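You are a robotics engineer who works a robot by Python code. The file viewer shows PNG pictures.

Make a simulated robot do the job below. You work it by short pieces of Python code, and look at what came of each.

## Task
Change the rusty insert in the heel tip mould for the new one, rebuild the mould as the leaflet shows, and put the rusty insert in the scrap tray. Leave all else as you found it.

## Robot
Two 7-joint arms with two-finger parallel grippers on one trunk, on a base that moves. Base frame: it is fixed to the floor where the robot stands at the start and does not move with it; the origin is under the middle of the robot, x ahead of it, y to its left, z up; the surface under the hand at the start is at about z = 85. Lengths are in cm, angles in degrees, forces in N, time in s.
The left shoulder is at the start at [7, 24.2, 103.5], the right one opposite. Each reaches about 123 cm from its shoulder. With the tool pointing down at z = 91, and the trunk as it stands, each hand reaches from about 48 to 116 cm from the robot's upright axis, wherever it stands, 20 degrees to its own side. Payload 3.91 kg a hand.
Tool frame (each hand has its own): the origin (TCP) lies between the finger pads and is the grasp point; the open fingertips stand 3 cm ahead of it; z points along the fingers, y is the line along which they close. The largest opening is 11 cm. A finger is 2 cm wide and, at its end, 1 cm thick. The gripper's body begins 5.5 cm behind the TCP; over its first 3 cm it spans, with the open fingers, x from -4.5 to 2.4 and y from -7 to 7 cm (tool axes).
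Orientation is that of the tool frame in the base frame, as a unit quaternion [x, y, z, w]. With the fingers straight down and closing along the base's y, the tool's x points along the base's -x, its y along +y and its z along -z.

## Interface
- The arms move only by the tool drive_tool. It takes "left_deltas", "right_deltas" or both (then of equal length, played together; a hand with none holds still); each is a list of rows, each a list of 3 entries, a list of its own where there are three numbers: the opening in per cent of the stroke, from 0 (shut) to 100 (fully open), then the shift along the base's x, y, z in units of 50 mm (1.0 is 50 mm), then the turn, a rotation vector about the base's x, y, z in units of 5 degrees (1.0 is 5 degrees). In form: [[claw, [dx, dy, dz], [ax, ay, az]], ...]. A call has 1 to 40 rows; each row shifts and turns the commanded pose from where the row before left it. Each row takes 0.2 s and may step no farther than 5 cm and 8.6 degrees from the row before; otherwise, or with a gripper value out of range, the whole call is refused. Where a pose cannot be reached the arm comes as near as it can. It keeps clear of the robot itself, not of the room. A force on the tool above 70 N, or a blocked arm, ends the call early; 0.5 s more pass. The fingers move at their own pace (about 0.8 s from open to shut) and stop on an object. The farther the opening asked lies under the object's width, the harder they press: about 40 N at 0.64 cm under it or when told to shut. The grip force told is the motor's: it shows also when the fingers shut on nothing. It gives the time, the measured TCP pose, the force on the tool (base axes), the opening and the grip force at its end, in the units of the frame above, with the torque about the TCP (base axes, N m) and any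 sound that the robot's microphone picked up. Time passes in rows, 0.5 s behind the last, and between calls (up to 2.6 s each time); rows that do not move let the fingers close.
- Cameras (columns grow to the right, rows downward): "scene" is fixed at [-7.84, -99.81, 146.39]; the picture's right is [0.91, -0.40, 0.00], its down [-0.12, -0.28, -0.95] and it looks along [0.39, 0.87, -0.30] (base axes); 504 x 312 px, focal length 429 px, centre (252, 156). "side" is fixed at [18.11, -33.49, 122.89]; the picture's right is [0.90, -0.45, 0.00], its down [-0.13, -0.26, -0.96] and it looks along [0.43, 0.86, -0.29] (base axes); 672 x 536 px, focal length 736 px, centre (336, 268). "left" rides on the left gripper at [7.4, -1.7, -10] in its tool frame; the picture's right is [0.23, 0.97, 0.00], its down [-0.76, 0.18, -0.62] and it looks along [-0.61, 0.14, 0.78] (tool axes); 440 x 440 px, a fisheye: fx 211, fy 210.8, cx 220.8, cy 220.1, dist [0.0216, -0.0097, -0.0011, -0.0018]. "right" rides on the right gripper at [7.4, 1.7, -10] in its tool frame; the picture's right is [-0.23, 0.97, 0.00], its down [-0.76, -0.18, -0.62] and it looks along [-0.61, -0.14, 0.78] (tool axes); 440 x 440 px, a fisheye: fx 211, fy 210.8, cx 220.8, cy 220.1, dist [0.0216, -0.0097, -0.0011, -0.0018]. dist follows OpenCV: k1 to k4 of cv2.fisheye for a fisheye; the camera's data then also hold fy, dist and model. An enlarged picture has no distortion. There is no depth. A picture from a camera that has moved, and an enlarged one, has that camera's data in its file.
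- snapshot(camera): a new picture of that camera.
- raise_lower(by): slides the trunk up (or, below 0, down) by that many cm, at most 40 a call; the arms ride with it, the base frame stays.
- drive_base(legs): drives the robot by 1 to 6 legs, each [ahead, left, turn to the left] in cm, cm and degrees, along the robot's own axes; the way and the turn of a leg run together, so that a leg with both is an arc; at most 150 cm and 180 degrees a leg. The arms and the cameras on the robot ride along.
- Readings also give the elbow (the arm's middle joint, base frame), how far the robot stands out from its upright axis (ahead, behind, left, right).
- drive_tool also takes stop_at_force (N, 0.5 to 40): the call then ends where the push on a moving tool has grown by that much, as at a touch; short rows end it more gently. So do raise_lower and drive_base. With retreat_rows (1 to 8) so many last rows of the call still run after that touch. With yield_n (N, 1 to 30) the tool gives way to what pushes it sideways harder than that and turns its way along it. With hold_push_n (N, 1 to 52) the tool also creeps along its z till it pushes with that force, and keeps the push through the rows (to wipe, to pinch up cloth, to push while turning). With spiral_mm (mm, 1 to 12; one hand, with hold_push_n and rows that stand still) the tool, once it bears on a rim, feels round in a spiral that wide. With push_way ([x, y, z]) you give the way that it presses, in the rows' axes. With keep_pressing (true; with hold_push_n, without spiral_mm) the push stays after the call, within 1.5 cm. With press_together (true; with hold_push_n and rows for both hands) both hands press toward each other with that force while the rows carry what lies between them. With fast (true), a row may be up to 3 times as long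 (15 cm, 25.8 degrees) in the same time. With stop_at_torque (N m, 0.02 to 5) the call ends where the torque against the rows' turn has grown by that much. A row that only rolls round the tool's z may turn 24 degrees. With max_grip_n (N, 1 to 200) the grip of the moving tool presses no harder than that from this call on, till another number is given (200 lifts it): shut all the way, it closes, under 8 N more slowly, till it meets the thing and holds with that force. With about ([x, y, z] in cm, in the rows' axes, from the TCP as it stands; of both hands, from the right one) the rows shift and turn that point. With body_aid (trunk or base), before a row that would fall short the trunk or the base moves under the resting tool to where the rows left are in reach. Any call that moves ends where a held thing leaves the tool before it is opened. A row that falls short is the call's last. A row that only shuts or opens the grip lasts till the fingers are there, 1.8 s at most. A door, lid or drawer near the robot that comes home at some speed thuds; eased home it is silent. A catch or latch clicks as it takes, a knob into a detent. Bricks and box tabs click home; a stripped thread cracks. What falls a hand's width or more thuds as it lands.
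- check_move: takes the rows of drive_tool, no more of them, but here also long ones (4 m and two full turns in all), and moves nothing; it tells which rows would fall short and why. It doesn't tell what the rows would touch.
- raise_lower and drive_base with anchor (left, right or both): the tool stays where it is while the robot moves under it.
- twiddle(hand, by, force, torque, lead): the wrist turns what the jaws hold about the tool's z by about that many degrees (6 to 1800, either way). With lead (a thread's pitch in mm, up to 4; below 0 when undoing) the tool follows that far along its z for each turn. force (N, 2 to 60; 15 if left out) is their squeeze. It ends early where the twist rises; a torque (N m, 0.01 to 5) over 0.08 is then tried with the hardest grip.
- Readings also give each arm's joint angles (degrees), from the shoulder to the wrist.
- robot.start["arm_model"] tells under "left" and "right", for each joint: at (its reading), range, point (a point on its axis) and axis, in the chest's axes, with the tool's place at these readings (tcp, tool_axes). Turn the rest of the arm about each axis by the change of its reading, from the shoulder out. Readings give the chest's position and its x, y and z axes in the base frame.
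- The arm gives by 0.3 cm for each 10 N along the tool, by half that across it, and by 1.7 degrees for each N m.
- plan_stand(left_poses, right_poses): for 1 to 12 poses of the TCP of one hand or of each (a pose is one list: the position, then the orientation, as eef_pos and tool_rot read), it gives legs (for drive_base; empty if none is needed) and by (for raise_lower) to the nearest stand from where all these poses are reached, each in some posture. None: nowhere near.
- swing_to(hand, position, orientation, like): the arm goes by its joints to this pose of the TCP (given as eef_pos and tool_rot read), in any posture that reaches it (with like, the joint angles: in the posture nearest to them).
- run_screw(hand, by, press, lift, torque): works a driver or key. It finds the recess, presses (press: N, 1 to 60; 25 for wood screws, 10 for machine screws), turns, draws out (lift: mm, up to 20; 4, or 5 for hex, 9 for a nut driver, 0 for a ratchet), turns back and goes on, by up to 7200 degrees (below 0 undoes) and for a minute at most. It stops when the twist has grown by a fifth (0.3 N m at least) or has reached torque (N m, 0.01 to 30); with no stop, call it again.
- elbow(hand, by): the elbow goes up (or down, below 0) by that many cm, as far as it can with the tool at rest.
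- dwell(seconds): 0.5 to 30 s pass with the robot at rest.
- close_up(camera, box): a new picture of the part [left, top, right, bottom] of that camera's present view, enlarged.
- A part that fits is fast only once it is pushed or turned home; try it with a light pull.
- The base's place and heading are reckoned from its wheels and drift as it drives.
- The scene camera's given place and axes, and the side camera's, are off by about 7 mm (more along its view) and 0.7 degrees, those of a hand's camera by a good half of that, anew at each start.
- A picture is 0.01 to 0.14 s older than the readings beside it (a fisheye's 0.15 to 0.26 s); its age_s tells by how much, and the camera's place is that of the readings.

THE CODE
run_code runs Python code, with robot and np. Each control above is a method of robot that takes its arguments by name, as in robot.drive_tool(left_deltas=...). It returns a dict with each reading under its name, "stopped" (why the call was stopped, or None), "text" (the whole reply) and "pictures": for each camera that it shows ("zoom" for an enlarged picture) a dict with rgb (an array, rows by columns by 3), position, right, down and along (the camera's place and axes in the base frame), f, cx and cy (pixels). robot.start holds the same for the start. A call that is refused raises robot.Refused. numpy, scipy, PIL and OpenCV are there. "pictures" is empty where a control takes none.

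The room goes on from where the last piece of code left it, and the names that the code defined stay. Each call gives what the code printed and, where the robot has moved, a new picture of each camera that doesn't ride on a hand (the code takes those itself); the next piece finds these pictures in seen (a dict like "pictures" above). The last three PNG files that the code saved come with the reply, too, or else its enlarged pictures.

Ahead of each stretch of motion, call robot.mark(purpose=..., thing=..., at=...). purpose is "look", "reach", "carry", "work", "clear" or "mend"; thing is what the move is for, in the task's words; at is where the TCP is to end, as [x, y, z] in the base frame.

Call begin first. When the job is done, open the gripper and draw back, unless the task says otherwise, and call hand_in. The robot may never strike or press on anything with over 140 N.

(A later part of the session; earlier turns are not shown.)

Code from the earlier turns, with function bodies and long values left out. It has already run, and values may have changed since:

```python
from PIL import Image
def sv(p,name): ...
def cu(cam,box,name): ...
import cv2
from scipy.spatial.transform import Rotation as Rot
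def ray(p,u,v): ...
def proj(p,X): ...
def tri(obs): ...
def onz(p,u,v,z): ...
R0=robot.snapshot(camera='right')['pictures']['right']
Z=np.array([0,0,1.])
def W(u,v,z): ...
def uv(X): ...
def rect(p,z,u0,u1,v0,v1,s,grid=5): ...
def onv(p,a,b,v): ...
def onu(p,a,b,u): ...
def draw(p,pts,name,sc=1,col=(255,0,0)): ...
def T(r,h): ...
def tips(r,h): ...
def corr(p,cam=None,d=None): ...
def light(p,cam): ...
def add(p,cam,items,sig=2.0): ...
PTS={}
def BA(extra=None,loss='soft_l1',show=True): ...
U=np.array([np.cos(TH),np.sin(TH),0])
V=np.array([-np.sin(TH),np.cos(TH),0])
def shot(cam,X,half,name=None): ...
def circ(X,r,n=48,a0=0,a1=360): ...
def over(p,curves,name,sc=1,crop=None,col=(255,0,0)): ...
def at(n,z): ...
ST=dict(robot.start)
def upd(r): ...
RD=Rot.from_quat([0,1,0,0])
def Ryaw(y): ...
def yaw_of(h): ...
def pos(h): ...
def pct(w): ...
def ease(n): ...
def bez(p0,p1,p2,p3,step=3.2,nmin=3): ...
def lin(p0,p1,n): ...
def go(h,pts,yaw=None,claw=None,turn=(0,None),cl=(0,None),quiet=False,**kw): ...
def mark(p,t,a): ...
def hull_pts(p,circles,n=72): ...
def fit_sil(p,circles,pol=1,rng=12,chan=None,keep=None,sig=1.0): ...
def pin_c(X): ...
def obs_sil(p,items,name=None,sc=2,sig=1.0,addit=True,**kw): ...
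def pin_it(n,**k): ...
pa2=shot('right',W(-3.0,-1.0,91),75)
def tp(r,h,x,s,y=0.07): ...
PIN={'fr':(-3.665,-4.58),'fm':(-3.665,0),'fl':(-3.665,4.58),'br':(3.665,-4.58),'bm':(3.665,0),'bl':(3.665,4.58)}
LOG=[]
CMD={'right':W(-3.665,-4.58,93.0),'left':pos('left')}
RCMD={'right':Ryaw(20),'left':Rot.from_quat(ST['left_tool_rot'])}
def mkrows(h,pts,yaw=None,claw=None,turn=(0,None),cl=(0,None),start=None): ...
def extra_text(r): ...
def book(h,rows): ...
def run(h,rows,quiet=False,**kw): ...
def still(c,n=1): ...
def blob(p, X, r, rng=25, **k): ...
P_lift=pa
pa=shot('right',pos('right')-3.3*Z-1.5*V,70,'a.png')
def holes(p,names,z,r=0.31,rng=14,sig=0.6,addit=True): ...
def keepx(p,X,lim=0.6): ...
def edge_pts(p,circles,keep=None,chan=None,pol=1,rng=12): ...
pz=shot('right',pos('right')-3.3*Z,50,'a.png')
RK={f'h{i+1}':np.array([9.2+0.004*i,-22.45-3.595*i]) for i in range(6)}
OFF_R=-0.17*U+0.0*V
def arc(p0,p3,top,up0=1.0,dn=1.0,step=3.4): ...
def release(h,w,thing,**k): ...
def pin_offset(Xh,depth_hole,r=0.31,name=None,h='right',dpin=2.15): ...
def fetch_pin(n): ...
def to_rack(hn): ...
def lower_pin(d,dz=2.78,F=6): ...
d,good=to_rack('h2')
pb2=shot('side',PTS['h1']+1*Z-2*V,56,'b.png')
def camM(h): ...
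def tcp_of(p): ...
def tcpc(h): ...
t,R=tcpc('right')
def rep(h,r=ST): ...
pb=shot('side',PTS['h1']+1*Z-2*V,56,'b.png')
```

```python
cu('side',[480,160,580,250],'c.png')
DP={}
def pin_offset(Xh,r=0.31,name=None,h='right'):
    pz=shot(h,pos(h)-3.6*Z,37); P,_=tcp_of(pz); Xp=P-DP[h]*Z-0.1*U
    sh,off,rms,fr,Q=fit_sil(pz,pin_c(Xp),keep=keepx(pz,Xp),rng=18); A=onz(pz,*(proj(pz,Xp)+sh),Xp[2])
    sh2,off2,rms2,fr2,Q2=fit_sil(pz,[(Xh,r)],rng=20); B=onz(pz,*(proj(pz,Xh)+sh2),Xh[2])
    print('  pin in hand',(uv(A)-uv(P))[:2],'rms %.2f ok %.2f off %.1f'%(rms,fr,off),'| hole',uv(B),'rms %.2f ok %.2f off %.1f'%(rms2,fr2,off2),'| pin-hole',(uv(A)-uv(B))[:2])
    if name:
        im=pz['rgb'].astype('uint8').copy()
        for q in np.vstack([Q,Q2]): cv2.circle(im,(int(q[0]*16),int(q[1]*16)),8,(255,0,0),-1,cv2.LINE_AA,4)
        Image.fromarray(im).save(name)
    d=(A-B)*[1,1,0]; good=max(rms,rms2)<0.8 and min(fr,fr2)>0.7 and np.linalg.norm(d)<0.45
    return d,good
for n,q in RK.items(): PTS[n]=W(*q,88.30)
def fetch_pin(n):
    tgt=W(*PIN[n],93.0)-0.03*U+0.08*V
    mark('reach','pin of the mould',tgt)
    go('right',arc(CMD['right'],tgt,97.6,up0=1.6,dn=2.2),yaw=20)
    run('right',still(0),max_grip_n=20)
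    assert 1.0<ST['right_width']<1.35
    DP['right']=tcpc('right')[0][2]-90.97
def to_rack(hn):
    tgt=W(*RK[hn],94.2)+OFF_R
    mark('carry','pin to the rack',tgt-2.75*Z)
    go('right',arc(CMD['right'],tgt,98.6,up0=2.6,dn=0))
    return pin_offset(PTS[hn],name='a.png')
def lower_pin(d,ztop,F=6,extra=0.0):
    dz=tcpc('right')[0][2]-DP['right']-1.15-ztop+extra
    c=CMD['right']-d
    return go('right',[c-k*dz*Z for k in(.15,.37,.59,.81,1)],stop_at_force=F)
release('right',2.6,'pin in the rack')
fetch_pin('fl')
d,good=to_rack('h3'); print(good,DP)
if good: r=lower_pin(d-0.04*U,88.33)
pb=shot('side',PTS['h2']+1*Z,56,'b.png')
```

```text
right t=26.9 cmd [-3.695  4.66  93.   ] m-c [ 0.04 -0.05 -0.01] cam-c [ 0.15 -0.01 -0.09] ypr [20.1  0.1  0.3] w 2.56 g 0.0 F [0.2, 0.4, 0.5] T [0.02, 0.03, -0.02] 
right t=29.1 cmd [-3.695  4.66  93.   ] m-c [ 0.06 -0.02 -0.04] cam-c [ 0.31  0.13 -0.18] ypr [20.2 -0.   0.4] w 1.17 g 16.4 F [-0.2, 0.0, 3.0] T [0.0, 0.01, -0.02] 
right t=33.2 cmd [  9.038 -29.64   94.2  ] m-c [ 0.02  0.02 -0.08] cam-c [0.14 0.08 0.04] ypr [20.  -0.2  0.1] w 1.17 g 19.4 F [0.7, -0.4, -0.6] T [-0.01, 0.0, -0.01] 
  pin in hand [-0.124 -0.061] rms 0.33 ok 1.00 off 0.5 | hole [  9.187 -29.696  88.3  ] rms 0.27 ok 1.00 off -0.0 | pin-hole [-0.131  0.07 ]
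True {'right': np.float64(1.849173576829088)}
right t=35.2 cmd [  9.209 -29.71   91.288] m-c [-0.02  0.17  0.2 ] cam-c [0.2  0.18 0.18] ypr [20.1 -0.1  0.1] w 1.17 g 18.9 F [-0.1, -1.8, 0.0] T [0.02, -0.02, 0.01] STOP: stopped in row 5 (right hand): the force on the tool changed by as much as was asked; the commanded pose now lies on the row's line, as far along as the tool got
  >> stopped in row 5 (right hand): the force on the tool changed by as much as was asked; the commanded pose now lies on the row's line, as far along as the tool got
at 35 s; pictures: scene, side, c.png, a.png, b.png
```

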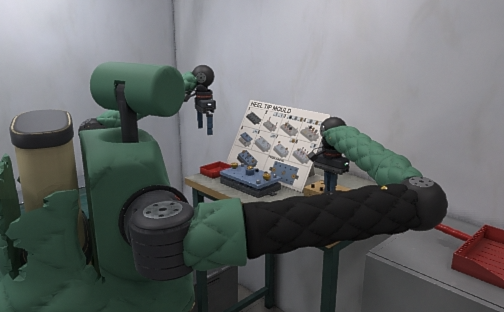

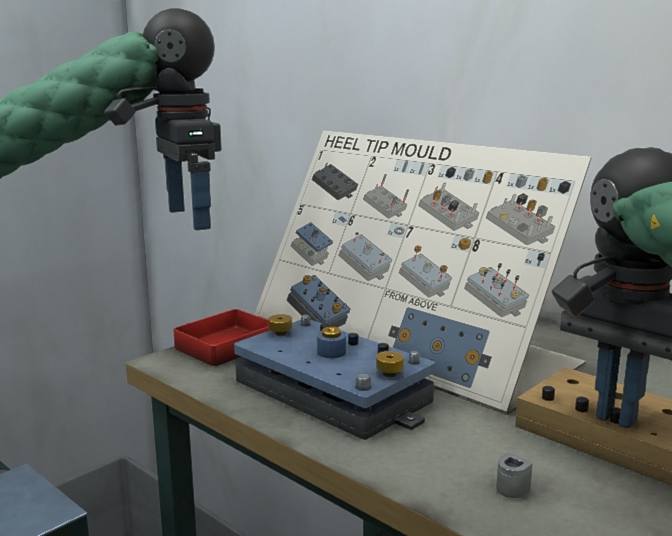

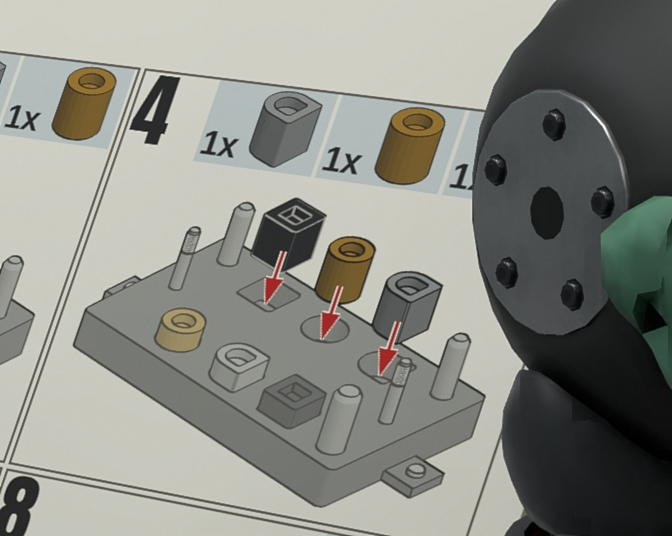

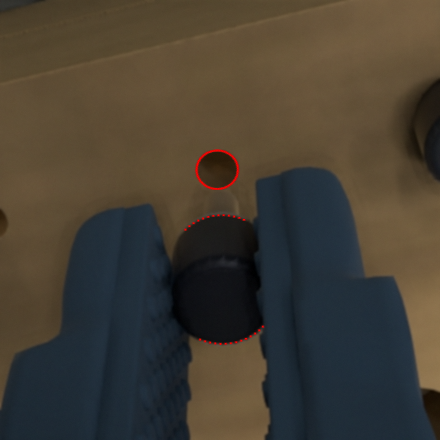

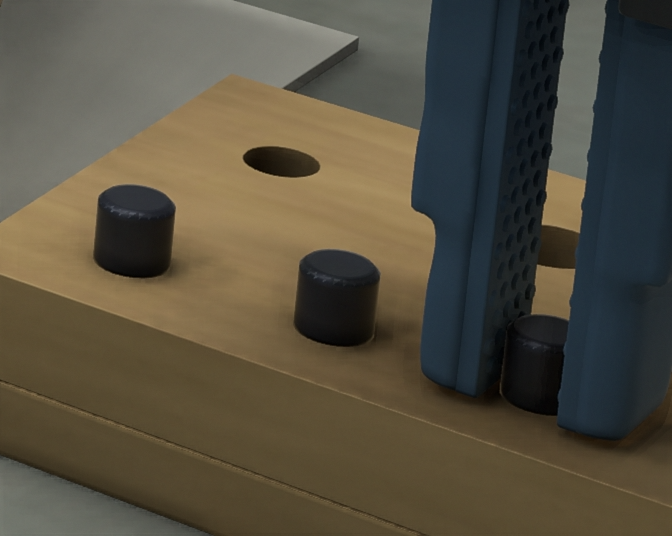

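```python
CMD['right']=W(9.209,-29.71,91.40)
ZB={'right':0.0,'left':0.0}
def run(h,rows,quiet=False,**kw):
    c0=CMD[h].copy(); R0c=RCMD[h]
    r=upd(robot.drive_tool(**{h+'_deltas':rows},**kw)); book(h,rows)
    if r.get('stopped'):
        P=c0+5*np.cumsum([[0,0,0]]+[w[1] for w in rows],0); m=0.5*(pos(h)+tcpc(h)[0]-0.1*U)-ZB[h]*Z
        m=m+np.array(ST[h+'_wrist_force'])*[0,0,-0.03]*0
        S=np.concatenate([np.linspace(P[i],P[i+1],60) for i in range(len(P)-1)]); CMD[h]=S[np.argmin(np.linalg.norm(S-m,axis=1))]
    LOG.append((h,uv(CMD[h]),uv(pos(h))))
    if not quiet: rep(h,r); extra_text(r) if not r.get('stopped') else None
    return r
def pin_offset(Xh,gap,r=0.31,name=None,h='right'):
    pz=shot(h,pos(h)-3.6*Z,37); P,_=tcp_of(pz); Xp=P-2.05*Z-0.1*U
    sh,off,rms,fr,Q=fit_sil(pz,pin_c(Xp),keep=keepx(pz,Xp),rng=18); A=onz(pz,*(proj(pz,Xp)+sh),Xp[2])
    Xh=np.r_[Xh[:2],Xp[2]-1.15-gap]
    sh2,off2,rms2,fr2,Q2=fit_sil(pz,[(Xh,r)],rng=22); B=onz(pz,*(proj(pz,Xh)+sh2),Xh[2])
    print('  pin in hand',(uv(A)-uv(P))[:2],'rms %.2f ok %.2f off %.1f'%(rms,fr,off),'| hole',uv(B),'rms %.2f ok %.2f off %.1f'%(rms2,fr2,off2),'| pin-hole',(uv(A)-uv(B))[:2])
    if name:
        im=pz['rgb'].astype('uint8').copy()
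        for q in np.vstack([Q,Q2]): cv2.circle(im,(int(q[0]*16),int(q[1]*16)),8,(255,0,0),-1,cv2.LINE_AA,4)
        Image.fromarray(im).save(name)
    d=(A-B)*[1,1,0]; good=max(rms,rms2)<0.8 and min(fr,fr2)>0.7 and np.linalg.norm(d)<0.45
    return d,good
SEAT={}
def fetch_pin(n):
    tgt=W(*PIN[n],93.05)-0.03*U+0.06*V
    mark('reach','pin of the mould',tgt)
    go('right',arc(CMD['right'],tgt,97.8,up0=1.6,dn=2.4),yaw=20)
    run('right',still(0),max_grip_n=20)
    assert 1.0<ST['right_width']<1.35
def to_rack(hn,name='a.png'):
    tgt=W(*RK[hn],94.0)+OFF_R+0.07*U-0.06*V
    mark('carry','pin to the rack',tgt-2.5*Z)
    go('right',arc(CMD['right'],tgt,98.6,up0=2.6,dn=0))
    return pin_offset(PTS[hn],94.0-91.5,name=name)
def lower_pin(d,zend,F=6):
    dz=CMD['right'][2]-zend; c=CMD['right']-d
    return go('right',[c-k*dz*Z for k in(.15,.37,.59,.81,1)],stop_at_force=F)
ZB['right']=0.1
for n,hn,nm in (('br','h4','a.png'),('bm','h5','b.png')):
    release('right',2.6,'pin in the rack')
    fetch_pin(n)
    d,good=to_rack(hn,nm)
    if not good: break
    r=lower_pin(d-0.04*U+0.03*V,91.54)
    if CMD['right'][2]>91.8: break
pz=shot('right',pos('right')-3.3*Z,70,'c.png')
```

```text
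right t=38.8 cmd [ 3.635 -4.52  93.05 ] m-c [ 0.2   0.06 -0.05] cam-c [ 0.21  0.02 -0.01] ypr [20.2  0.   0.1] w 2.59 g 0.0 F [0.1, -0.2, -0.3] T [-0.01, -0.03, 0.0] 
right t=40.4 cmd [ 3.635 -4.52  93.05 ] m-c [ 0.16  0.04 -0.07] cam-c [0.31 0.11 0.02] ypr [20.1  0.  -0.4] w 1.2 g 16.7 F [1.8, -1.8, 2.1] T [-0.05, -0.05, -0.01] 
right t=43.5 cmd [  9.112 -33.295  94.   ] m-c [0.08 0.03 0.21] cam-c [0.19 0.11 0.14] ypr [20.1  0.2 -0.1] w 1.16 g 19.4 F [0.4, 1.0, -0.6] T [-0.02, 0.02, 0.02] 
  pin in hand [-0.05  -0.081] rms 0.37 ok 1.00 off 0.4 | hole [  9.154 -33.161  88.443] rms 0.24 ok 1.00 off -0.3 | pin-hole [ 0.1   -0.107]
right t=45.0 cmd [  9.052 -33.218  91.54 ] m-c [0.04 0.04 0.17] cam-c [0.2  0.16 0.03] ypr [20.1  0.1 -0.1] w 1.16 g 19.4 F [-0.8, 0.9, 1.0] T [0.04, 0.03, 0.03] 
right t=49.6 cmd [ 3.635  0.06  93.05 ] m-c [ 0.07 -0.12  0.08] cam-c [0.26 0.01 0.01] ypr [20.1  0.   0. ] w 2.57 g 0.1 F [0.5, -0.2, 0.7] T [-0.02, 0.02, 0.01] 
right t=51.1 cmd [ 3.635  0.06  93.05 ] m-c [ 0.05 -0.05  0.12] cam-c [ 0.17 -0.03  0.1 ] ypr [20.2  0.1  0.3] w 1.18 g 16.7 F [-0.5, 0.7, 1.1] T [0.04, 0.03, -0.01] 
right t=54.8 cmd [  9.116 -36.89   94.   ] m-c [0.08 0.04 0.02] cam-c [0.04 0.21 0.03] ypr [20.1  0.1 -0. ] w 1.2 g 20.3 F [-0.1, 0.3, -0.4] T [0.02, -0.01, 0.01] 
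  pin in hand [-0.134 -0.051] rms 0.35 ok 1.00 off -0.3 | hole [  9.01  -36.751  88.329] rms 0.71 ok 1.00 off -0.3 | pin-hole [0.01  0.015]
right t=56.0 cmd [  9.146 -36.935  93.319] m-c [0.1  0.01 0.16] cam-c [ 0.26 -0.02  0.04] ypr [20.2 -0.1  0.1] w 1.2 g 19.5 F [-0.3, 1.0, 1.8] T [0.03, 0.03, -0.01] STOP: stopped in row 3 (right hand): the force on the tool changed by as much as was asked; the commanded pose now lies on the row's line, as far along as the tool got
at 56 s; pictures: scene, side, a.png, b.png, c.png
```

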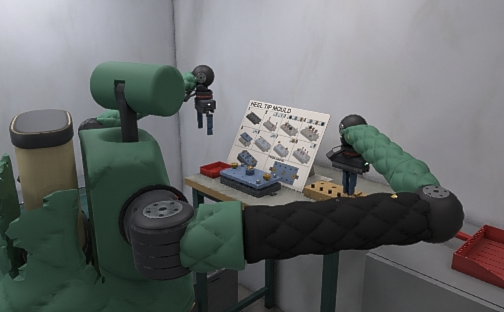

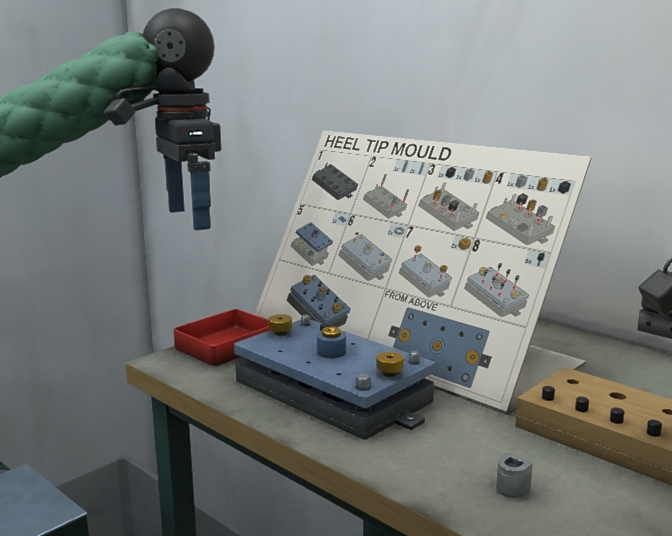

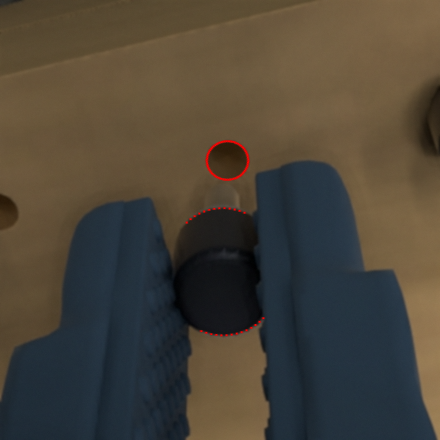

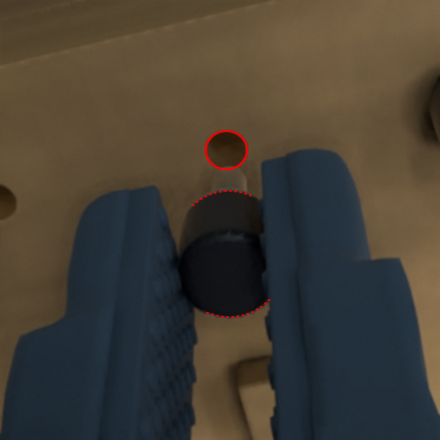

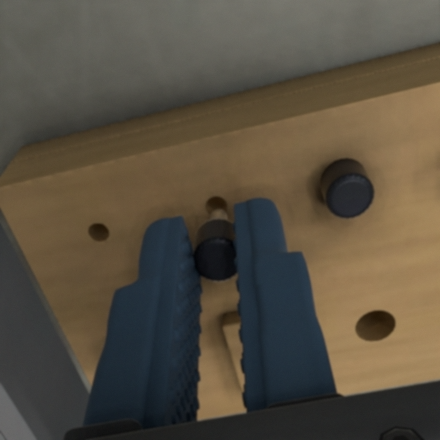

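```python
pz=shot('right',pos('right')-4.2*Z,24)
im=cv2.resize(pz['rgb'].astype('uint8'),None,fx=2,fy=2,interpolation=cv2.INTER_CUBIC); Image.fromarray(np.clip(im*1.5,0,255).astype('uint8')).save('a.png')
print(pin_offset(PTS['h5'],1.6,name='b.png'))
ps=shot('scene',pos('right')-4*Z,14,'c.png')
```

```text
pin in hand [-0.099 -0.043] rms 0.46 ok 1.00 off -0.7 | hole [  9.117 -36.985  88.555] rms 0.33 ok 0.72 off 0.8 | pin-hole [ 0.188 -0.012]
(array([0.18 , 0.053, 0.   ]), np.True_)
at 56 s; pictures: a.png, b.png, c.png
```

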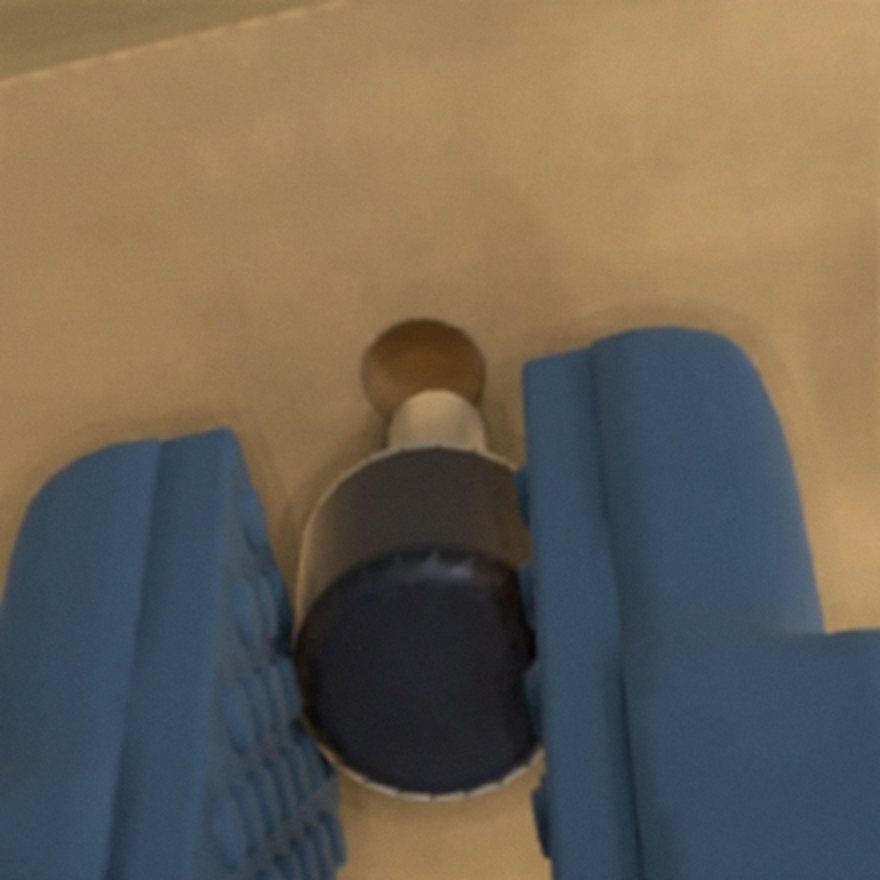

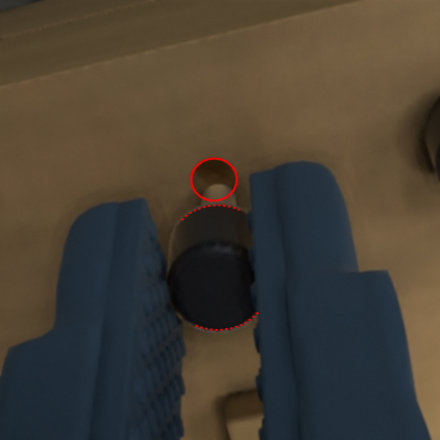

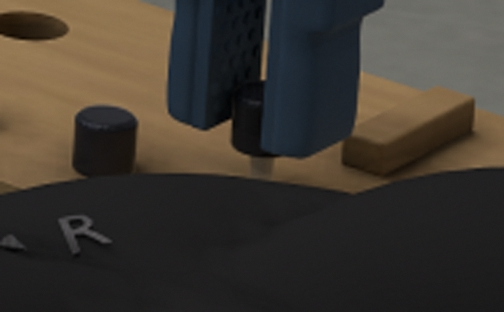

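```python
c=CMD['right'].copy()
mark('mend','pin into the rack hole',c-0.17*U-1.7*Z)
r=go('right',[c+0.15*Z-0.05*U,c+0.15*Z-0.26*U,c-0.2*Z-0.26*U,c-0.6*Z-0.23*U,c-1.1*Z-0.19*U,c-1.62*Z-0.17*U],stop_at_force=6)
pz=shot('right',pos('right')-3.3*Z,37,'a.png')
ps=shot('scene',pos('right')-3*Z,14,'c.png')
```

```text
right t=57.6 cmd [  8.976 -36.935  91.699] m-c [0.09 0.08 0.16] cam-c [ 0.2  -0.04  0.07] ypr [20.1 -0.2  0. ] w 1.2 g 20.1 F [1.9, 2.4, -0.3] T [0.05, -0.04, 0.01]
at 58 s; pictures: scene, side, a.png, c.png
```

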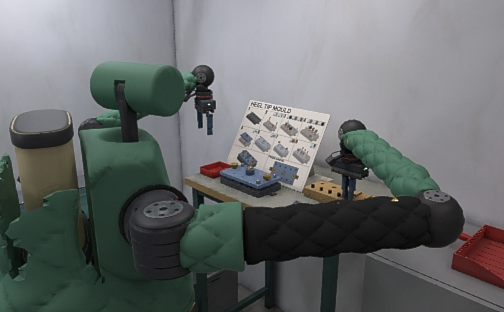

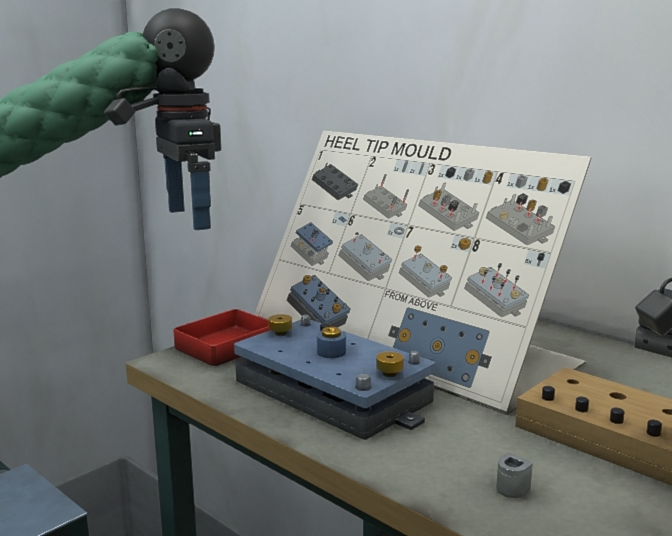

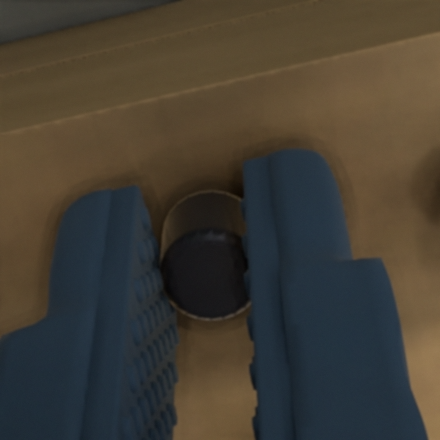

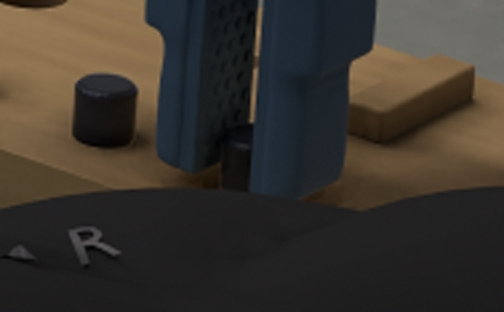

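```python
def zerr(h): return 0.5*(pos(h)[2]+tcpc(h)[0][2])-CMD[h][2]
GZ={}
def fetch_pin(n):
    tgt=W(*PIN[n],93.05)-0.03*U+0.06*V
    mark('reach','pin of the mould',tgt)
    go('right',arc(CMD['right'],tgt,97.8,up0=1.6,dn=2.4),yaw=20); e1=zerr('right')
    run('right',still(0),max_grip_n=20); e2=zerr('right')
    assert 1.0<ST['right_width']<1.35
    GZ['right']=93.05+0.8*(e1+e2)/2
def to_rack(hn,name='a.png'):
    tgt=W(*RK[hn],94.0)+OFF_R+0.03*U-0.04*V
    mark('carry','pin to the rack',tgt-2.5*Z)
    go('right',arc(CMD['right'],tgt,98.6,up0=2.6,dn=0))
    gap=94.0+0.05+0.5*zerr('right')-(GZ['right']-1.45); print('gap',gap)
    return pin_offset(PTS[hn],gap,name=name)+(gap,)
release('right',2.6,'pin in the rack')
fetch_pin('bl')
d,good,gap=to_rack('h6')
if good: r=lower_pin(d,94.0-gap+0.08,F=8)
pz=shot('right',pos('right')-3.3*Z+3*U,75,'c.png')
```

```text
right t=62.1 cmd [ 3.635  4.64  93.05 ] m-c [ 0.19  0.12 -0.07] cam-c [ 0.13  0.14 -0.14] ypr [20.2 -0.   0. ] w 2.55 g 0.1 F [-0.2, -0.2, 0.1] T [0.0, -0.02, 0.0] 
right t=63.6 cmd [ 3.635  4.64  93.05 ] m-c [ 0.18  0.02 -0.08] cam-c [ 0.22  0.08 -0.11] ypr [20.2  0.4  0.3] w 1.17 g 16.1 F [-1.4, -1.7, 0.5] T [-0.03, 0.04, -0.01] 
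right t=67.4 cmd [  9.08  -40.465  94.   ] m-c [0.14 0.05 0.21] cam-c [0.19 0.19 0.15] ypr [20.2  0.   0.2] w 1.17 g 19.4 F [-0.4, 0.3, -0.5] T [-0.03, 0.02, 0.03] 
gap 2.6195764548178033
  pin in hand [ 0.02  -0.075] rms 0.48 ok 1.00 off 1.1 | hole [  9.089 -40.562  88.331] rms 0.28 ok 1.00 off -0.6 | pin-hole [0.202 0.213]
right t=68.7 cmd [  8.878 -40.678  93.051] m-c [0.11 0.01 0.2 ] cam-c [ 0.25  0.11 -0.  ] ypr [20.3  0.1  0.3] w 1.17 g 19.5 F [-0.4, 1.3, 1.8] T [0.01, 0.02, -0.02] STOP: stopped in row 4 (right hand): the force on the tool changed by as much as was asked; the commanded pose now lies on the row's line, as far along as the tool got
at 69 s; pictures: scene, side, a.png, c.png
```

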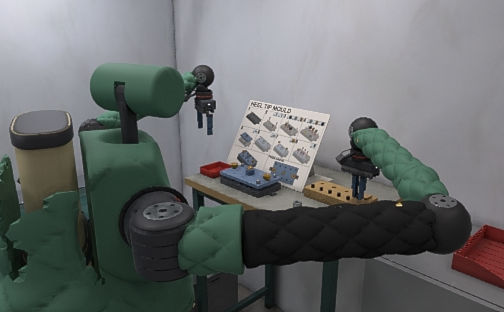

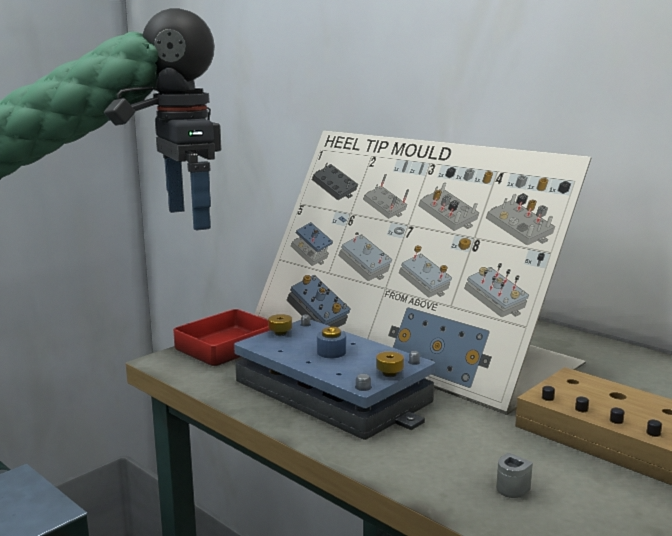

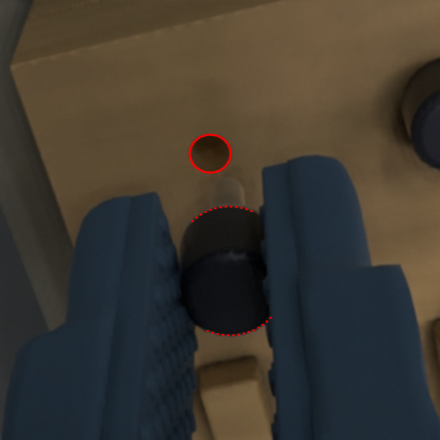

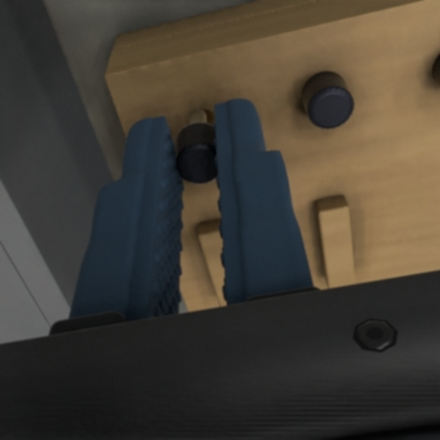

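```python
pz=shot('right',pos('right')-4.2*Z,24)
im=cv2.resize(pz['rgb'].astype('uint8'),None,fx=2,fy=2,interpolation=cv2.INTER_CUBIC); Image.fromarray(np.clip(im*1.5,0,255).astype('uint8')).save('a.png')
print(pin_offset(PTS['h6'],1.6,name='b.png'))
print(ST['right_joint angles'],ST['chest position'],ST['trunk travel left (down, up)'],ST['robot x, y, heading'])
```

```text
pin in hand [ 0.021 -0.07 ] rms 0.47 ok 1.00 off 1.0 | hole [  8.957 -40.666  88.246] rms 0.91 ok 0.67 off 0.7 | pin-hole [0.195 0.031]
(array([0.172, 0.096, 0.   ]), False)
[93.0, 26.5, -83.6, 100.0, -86.2, 96.7, -126.3] [0.74, 0.45, 103.04] [-47.8, 46.2] [0.07, 0.27, 0.0]
at 69 s; pictures: a.png, b.png
```

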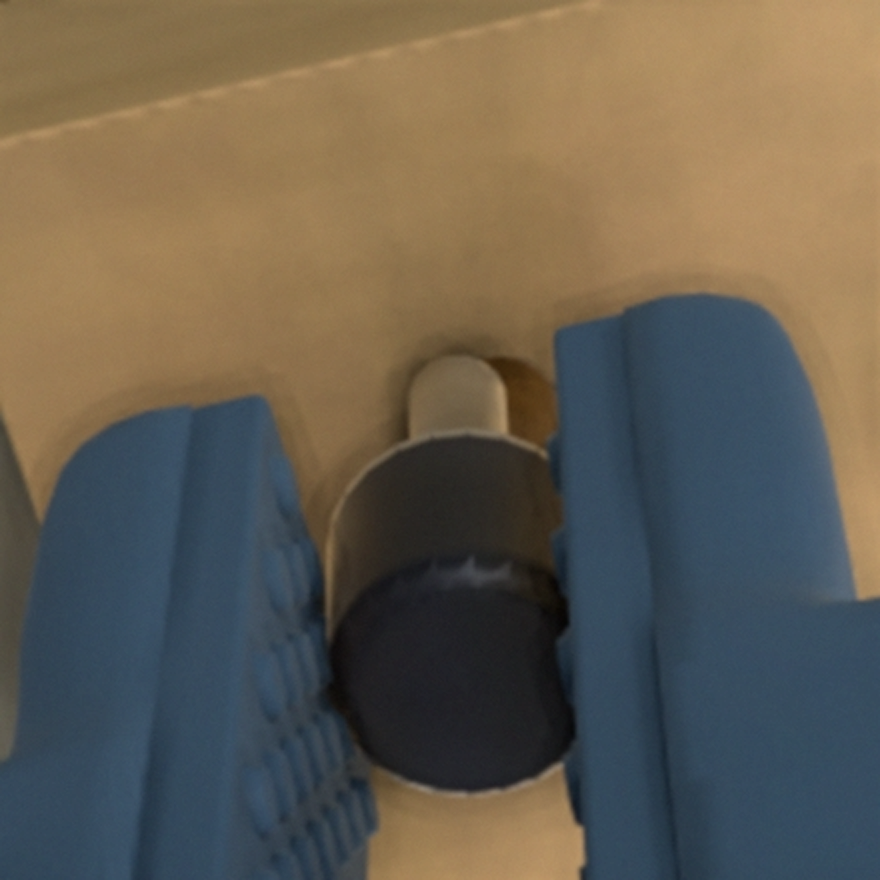

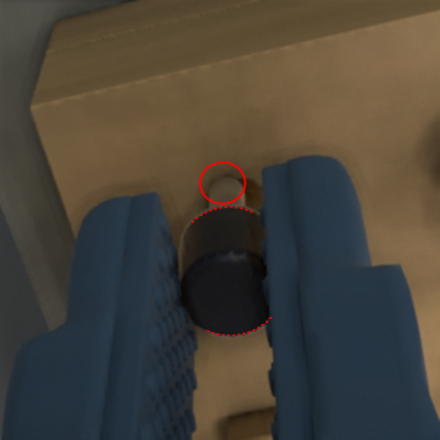

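```python
c=CMD['right'].copy(); s=0.16*U+0.155*V
mark('mend','pin into the rack hole',c+s-1.55*Z)
r=go('right',[c+0.15*Z+0.2*s,c+0.15*Z+s,c-0.2*Z+s,c-0.6*Z+s,c-1.1*Z+s,c-1.55*Z+s],stop_at_force=8)
pz=shot('right',pos('right')-3.3*Z+3*U,75,'a.png')
ps=shot('scene',pos('right')-3*Z+2*U,14,'c.png')
```

```text
right t=70.3 cmd [  9.038 -40.523  91.501] m-c [0.01 0.09 0.14] cam-c [0.04 0.07 0.13] ypr [20.2 -0.   0.2] w 1.17 g 19.4 F [0.0, 1.2, -0.5] T [0.08, 0.0, 0.04]
at 70 s; pictures: scene, side, a.png, c.png
```

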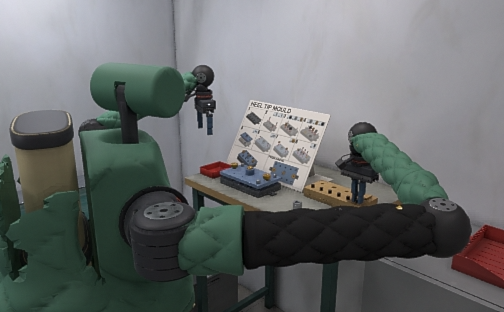

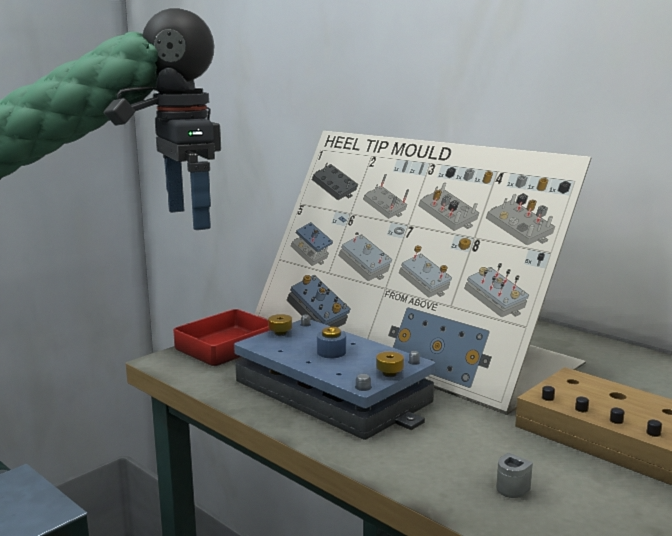

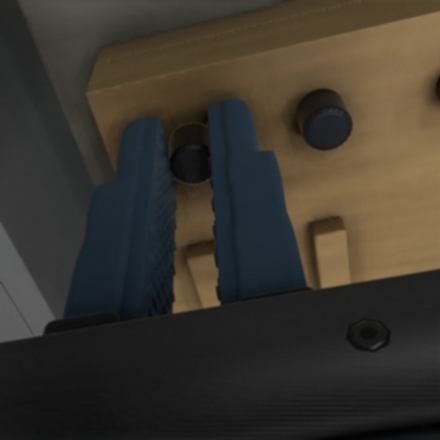

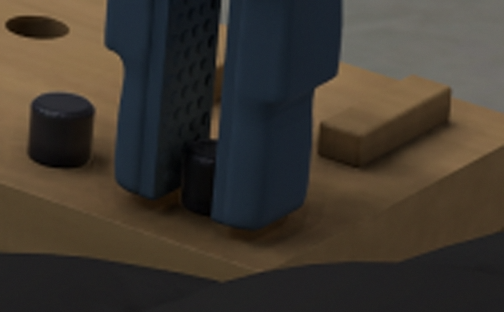

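```python
print('rib1 front bottom',uv(onz(pz,312,222,88.3)),uv(onz(pz,340,215,88.3)))
for z in(88.8,88.9,89.0): print(z,'rib1 front top',uv(onz(pz,314,234,z)),uv(onz(pz,346,229,z)),'rib2',uv(onz(pz,187,260,z)),'scene',uv(onz(ps,320,121,z)),uv(onz(ps,360,134,z)),uv(onz(ps,450,86,z)))
print('scene rib2 bottom',uv(onz(ps,360,166,88.3)),uv(onz(ps,320,153,88.3)), 'pin5 top',uv(onz(ps,62,103,89.45)))
RKC={'h1':(9.03,-22.46),'h2':(9.06,-26.04),'h3':(9.10,-29.68),'h4':(9.05,-33.24),'h5':(9.06,-36.87),'h6':(9.04,-40.49)}
release('right',2.6,'pin in the rack')
ZB['right']=-0.03
tgt=W(0,-8.58+0.04,93.5)
mark('reach','right nut',tgt)
go('right',arc(CMD['right'],tgt,97.6,up0=1.6,dn=2.4),yaw=20,claw=pct(4.0),cl=(2,6))
pz=shot('right',W(0,-8.58,91.3),45,'a.png')
pb=shot('side',W(0,-8.58,90.8),56,'b.png')
```

```text
rib1 front bottom [ 12.738 -37.536  88.3  ] [ 12.669 -36.665  88.3  ]
88.8 rib1 front top [ 12.814 -37.571  88.8  ] [ 12.848 -36.604  88.8  ] rib2 [ 12.924 -41.596  88.8  ] scene [ 13.623 -40.086  88.8  ] [ 13.63  -41.016  88.8  ] [ 17.135 -40.997  88.8  ]
88.9 rib1 front top [ 12.731 -37.582  88.9  ] [ 12.764 -36.621  88.9  ] rib2 [ 12.839 -41.576  88.9  ] scene [ 13.417 -40.204  88.9  ] [ 13.425 -41.133  88.9  ] [ 16.924 -41.114  88.9  ]
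89.0 rib1 front top [ 12.647 -37.592  89.   ] [ 12.68  -36.639  89.   ] rib2 [ 12.755 -41.557  89.   ] scene [ 13.212 -40.323  89.   ] [ 13.219 -41.25   89.   ] [ 16.712 -41.23   89.   ]
scene rib2 bottom [ 13.239 -41.303  88.3  ] [ 13.225 -40.379  88.3  ] pin5 top [  9.317 -36.67   89.45 ]
right t=74.4 cmd [ 0.   -8.54 93.5 ] m-c [ 0.05 -0.    0.21] cam-c [0.25 0.16 0.12] ypr [20.2  0.2  0.1] w 3.97 g 0.1 F [-0.2, 0.1, -0.6] T [0.01, -0.03, -0.02]
at 74 s; pictures: scene, side, a.png, b.png
```

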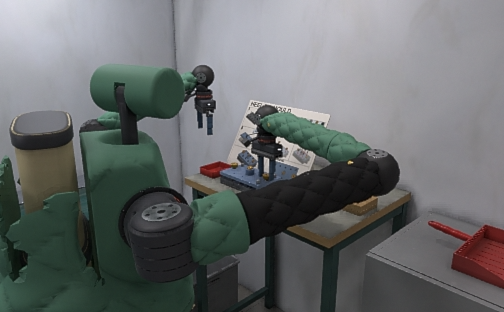

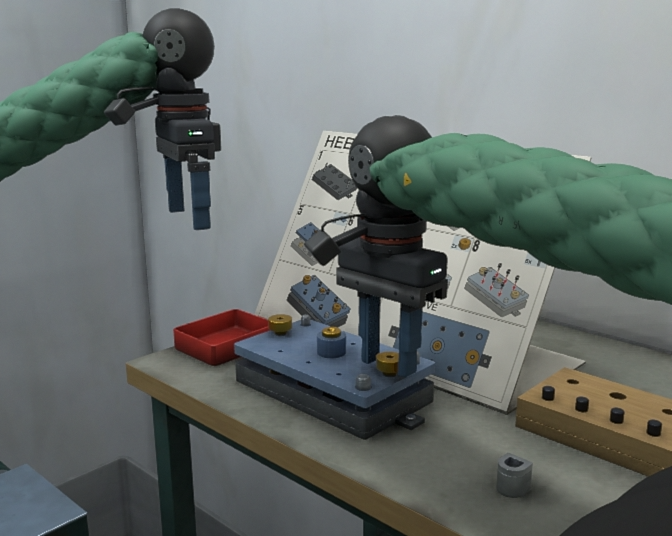

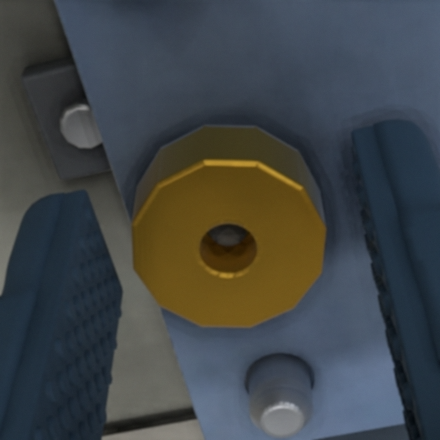

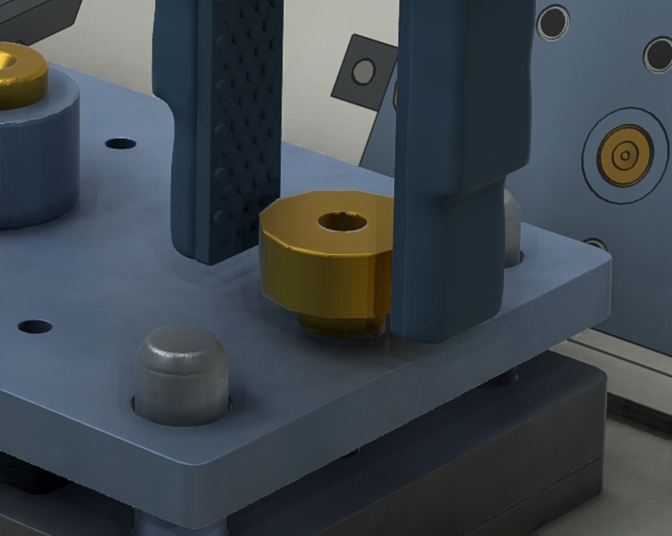

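```python
def nut_top(p,X,rng=14):
    sh,off,rms,fr,Q=fit_sil(p,[(X,0.42)],rng=rng,chan=[1,0,0]); return proj(p,X)+sh,rms,fr
pz2=shot('right',W(0,-8.58,91.3),45,'a.png')
for p_ in(pz,pz2):
    t,R=tcp_of(p_); z=t[2]-(93.58-91.85); q,rms,fr=nut_top(p_,W(0,-8.58,91.85)); print(q,rms,fr,p_['age_s'],uv(onz(p_,*q,z))-uv(t))
pb2=shot('side',W(0,-8.58,90.8),56)
over(pb2,[tp({'right_eef_pos':CMD['right'],'right_tool_rot':RCMD['right'].as_quat(),'right_width':3.97},'right',x,s)[None] for x in np.linspace(-1,1,9) for s in(-1,1)]+[circ(W(0,-8.58,91.85),.42,16)],'b.png',1.5)
print(np.abs(pb2['rgb'].astype(float)-pb['rgb']).mean(),np.abs(pz2['rgb'].astype(float)-pz['rgb']).mean())
```

```text
[227.808 248.715] 0.21222279722464857 1.0 0.175 [-0.297 -0.082 -1.73 ]
[227.813 248.721] 0.21687407972136277 1.0 0.175 [-0.297 -0.082 -1.73 ]
0.8350435323383084 2.541782024793388
at 74 s; pictures: a.png, b.png
```

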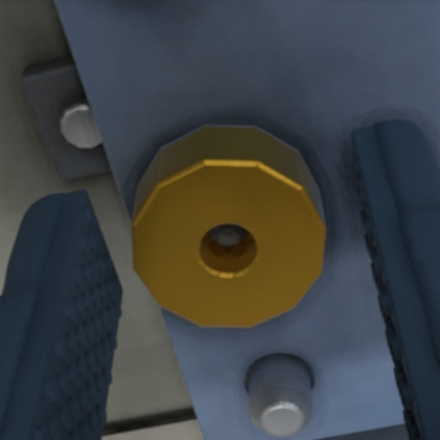

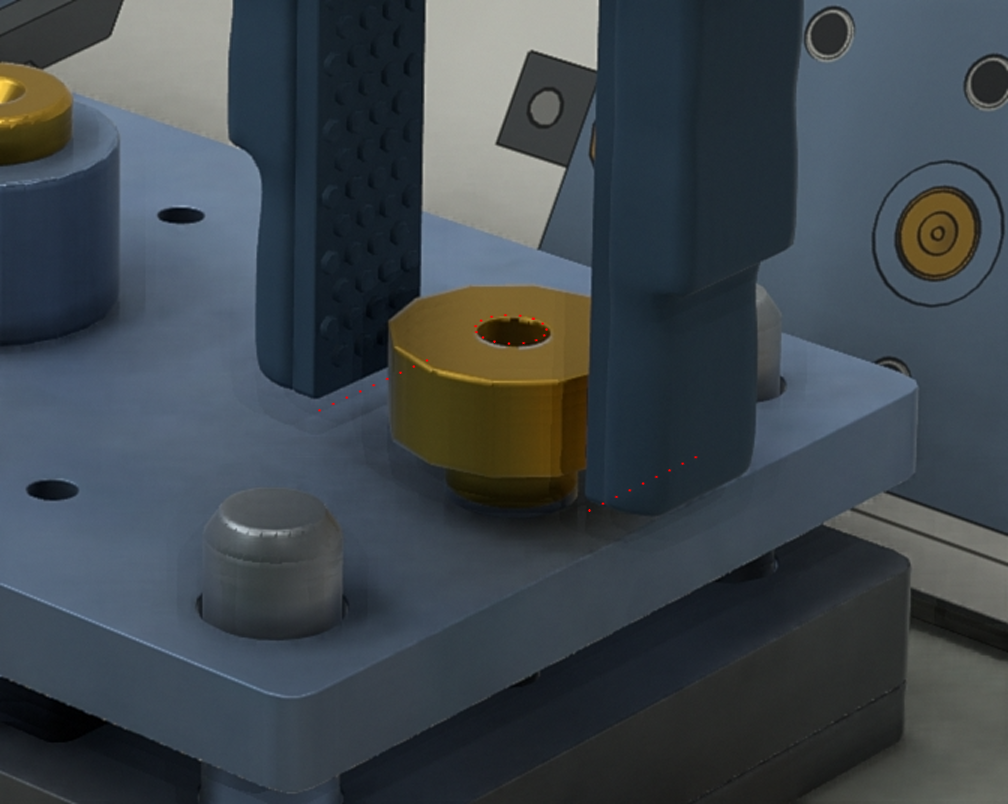

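```python
r=upd(robot.dwell(seconds=0.5)); rep('right',r)
pz3=shot('right',W(0,-8.58,91.3),45,'a.png')
for p_ in(pz2,pz3):
    t,R=tcp_of(p_); z=t[2]-(93.58-91.85); q,rms,fr=nut_top(p_,W(0,-8.58,91.85)); print(q,rms,fr,p_['age_s'],uv(onz(p_,*q,z))-uv(t))
pb3=shot('side',W(0,-8.58,90.8),56)
over(pb3,[tp({'right_eef_pos':CMD['right'],'right_tool_rot':RCMD['right'].as_quat(),'right_width':3.97},'right',x,s)[None] for x in np.linspace(-1,1,9) for s in(-1,1)]+[circ(W(0,-8.58,91.85),.42,16)],'b.png',1.5)
```

```text
right t=74.9 cmd [ 0.   -8.54 93.5 ] m-c [0.03 0.02 0.15] cam-c [0.3  0.04 0.19] ypr [20.2  0.2  0.2] w 3.97 g 0.0 F [0.5, 0.1, -0.2] T [-0.02, -0.01, -0.02] 
[227.813 248.721] 0.21687407972136277 1.0 0.175 [-0.297 -0.082 -1.73 ]
[222.998 262.146] 0.31934496775714677 1.0 0.186 [-0.157 -0.111 -1.73 ]
at 75 s; pictures: scene, side, a.png, b.png
```

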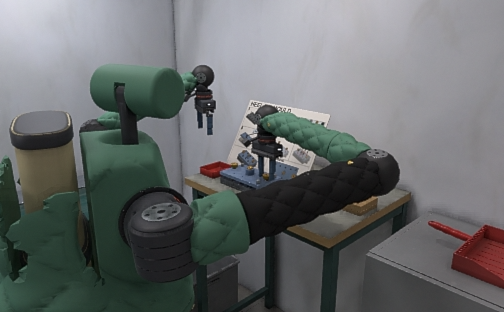

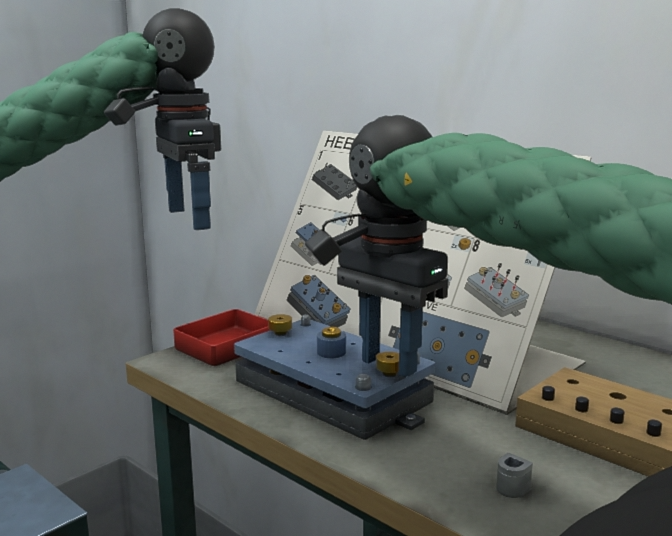

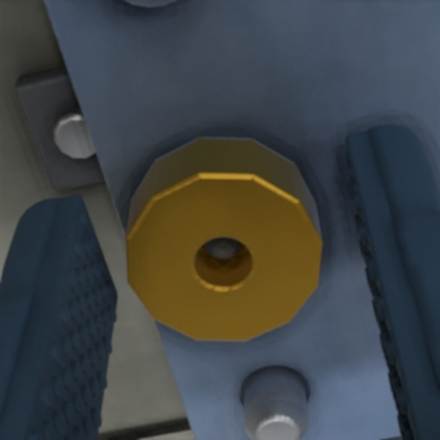

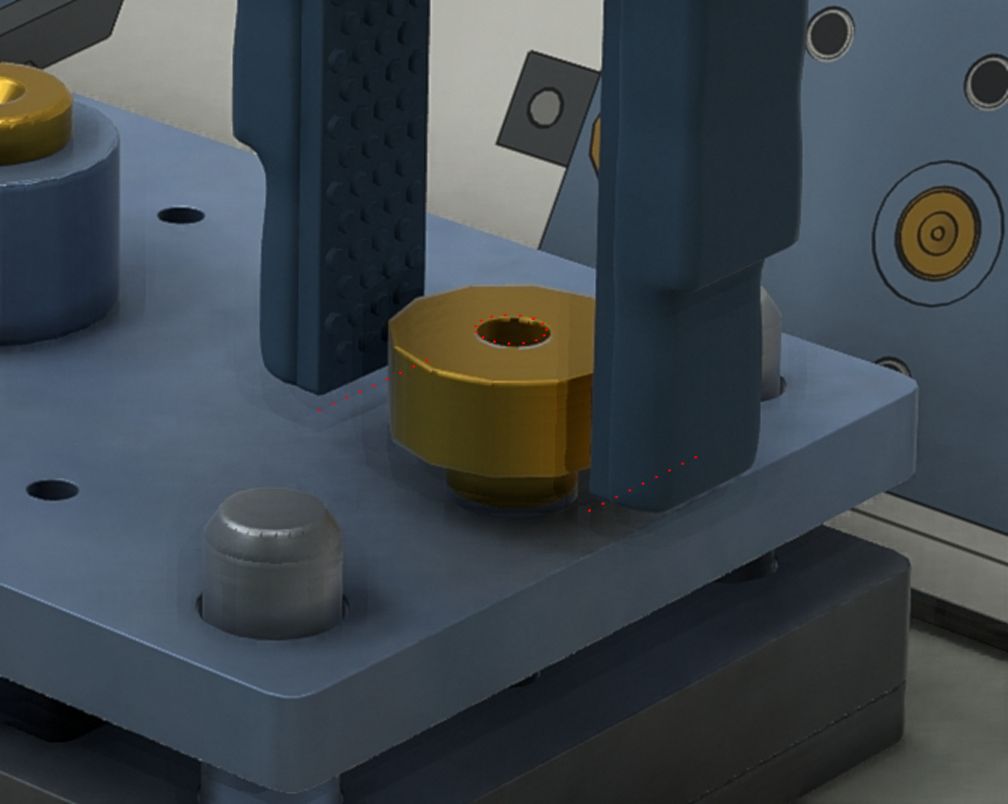

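```python
mark('work','unscrew the right nut',CMD['right']+0.1*Z)
r=run('right',still(0),max_grip_n=200)
r=upd(robot.twiddle(hand='right',by=-360,force=20,torque=1.0,lead=-1.0)); print(r['text'])
pb=shot('side',W(0,-8.58,90.8),56)
over(pb,[circ(W(0,-8.58,91.85),.42,16)],'b.png',1.5)
pz=shot('right',W(0,-8.58,91.3),45,'a.png')
```

```text
right t=75.6 cmd [ 0.   -8.54 93.5 ] m-c [0.12 0.   0.17] cam-c [0.21 0.15 0.05] ypr [20.   0.2  0.1] w 2.89 g 40.5 F [0.9, -2.7, 0.2] T [-0.04, -0.01, -0.01] 
time_s: 105.3
left_eef_pos: [43.42, 60.37, 104.44]
left_tool_rot: [-0.001, 1.0, -0.003, 0.004]
left_wrist_force: [0.0, -0.1, 0.5]
left_mean force: [-0.01, -0.21, 0.2]
left_ft_torque: [-0.02, 0.0, 0.01]
left_width: 11.01
left_grip_force: 0.0
left_joint angles: [-65.7, 80.4, 95.9, 125.2, 104.5, -115.7, 28.8]
left_elbow: [2.04, 77.98, 101.18]
right_eef_pos: [55.79, 29.04, 93.74]
right_tool_rot: [-0.172, 0.985, -0.001, -0.004]
right_wrist_force: [0.0, -0.8, -0.2]
right_mean force: [0.01, 0.4, 0.52]
right_ft_torque: [-0.01, -0.01, 0.01]
right_width: 4.52
right_grip_force: 0.0
right_joint angles: [94.2, 0.4, -82.7, 100.8, -84.4, 96.3, -98.8]
right_elbow: [60.95, -20.88, 107.44]
trunk travel left (down, up): [-47.5, 46.5]
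robot x, y, heading: [0.07, 0.27, 0.0]
stands out: [69.0, 27.0, 86.8, 30.6]
chest position: [0.76, 0.6, 102.9]
chest axes: [[1.0, 0.0, -0.0068], [0.0, 1.0, -0.0059], [0.0068, 0.0059, 1.0]]
fingers rolled: -360.0
strokes: 3
at 105 s; pictures: scene, side, b.png, a.png
```

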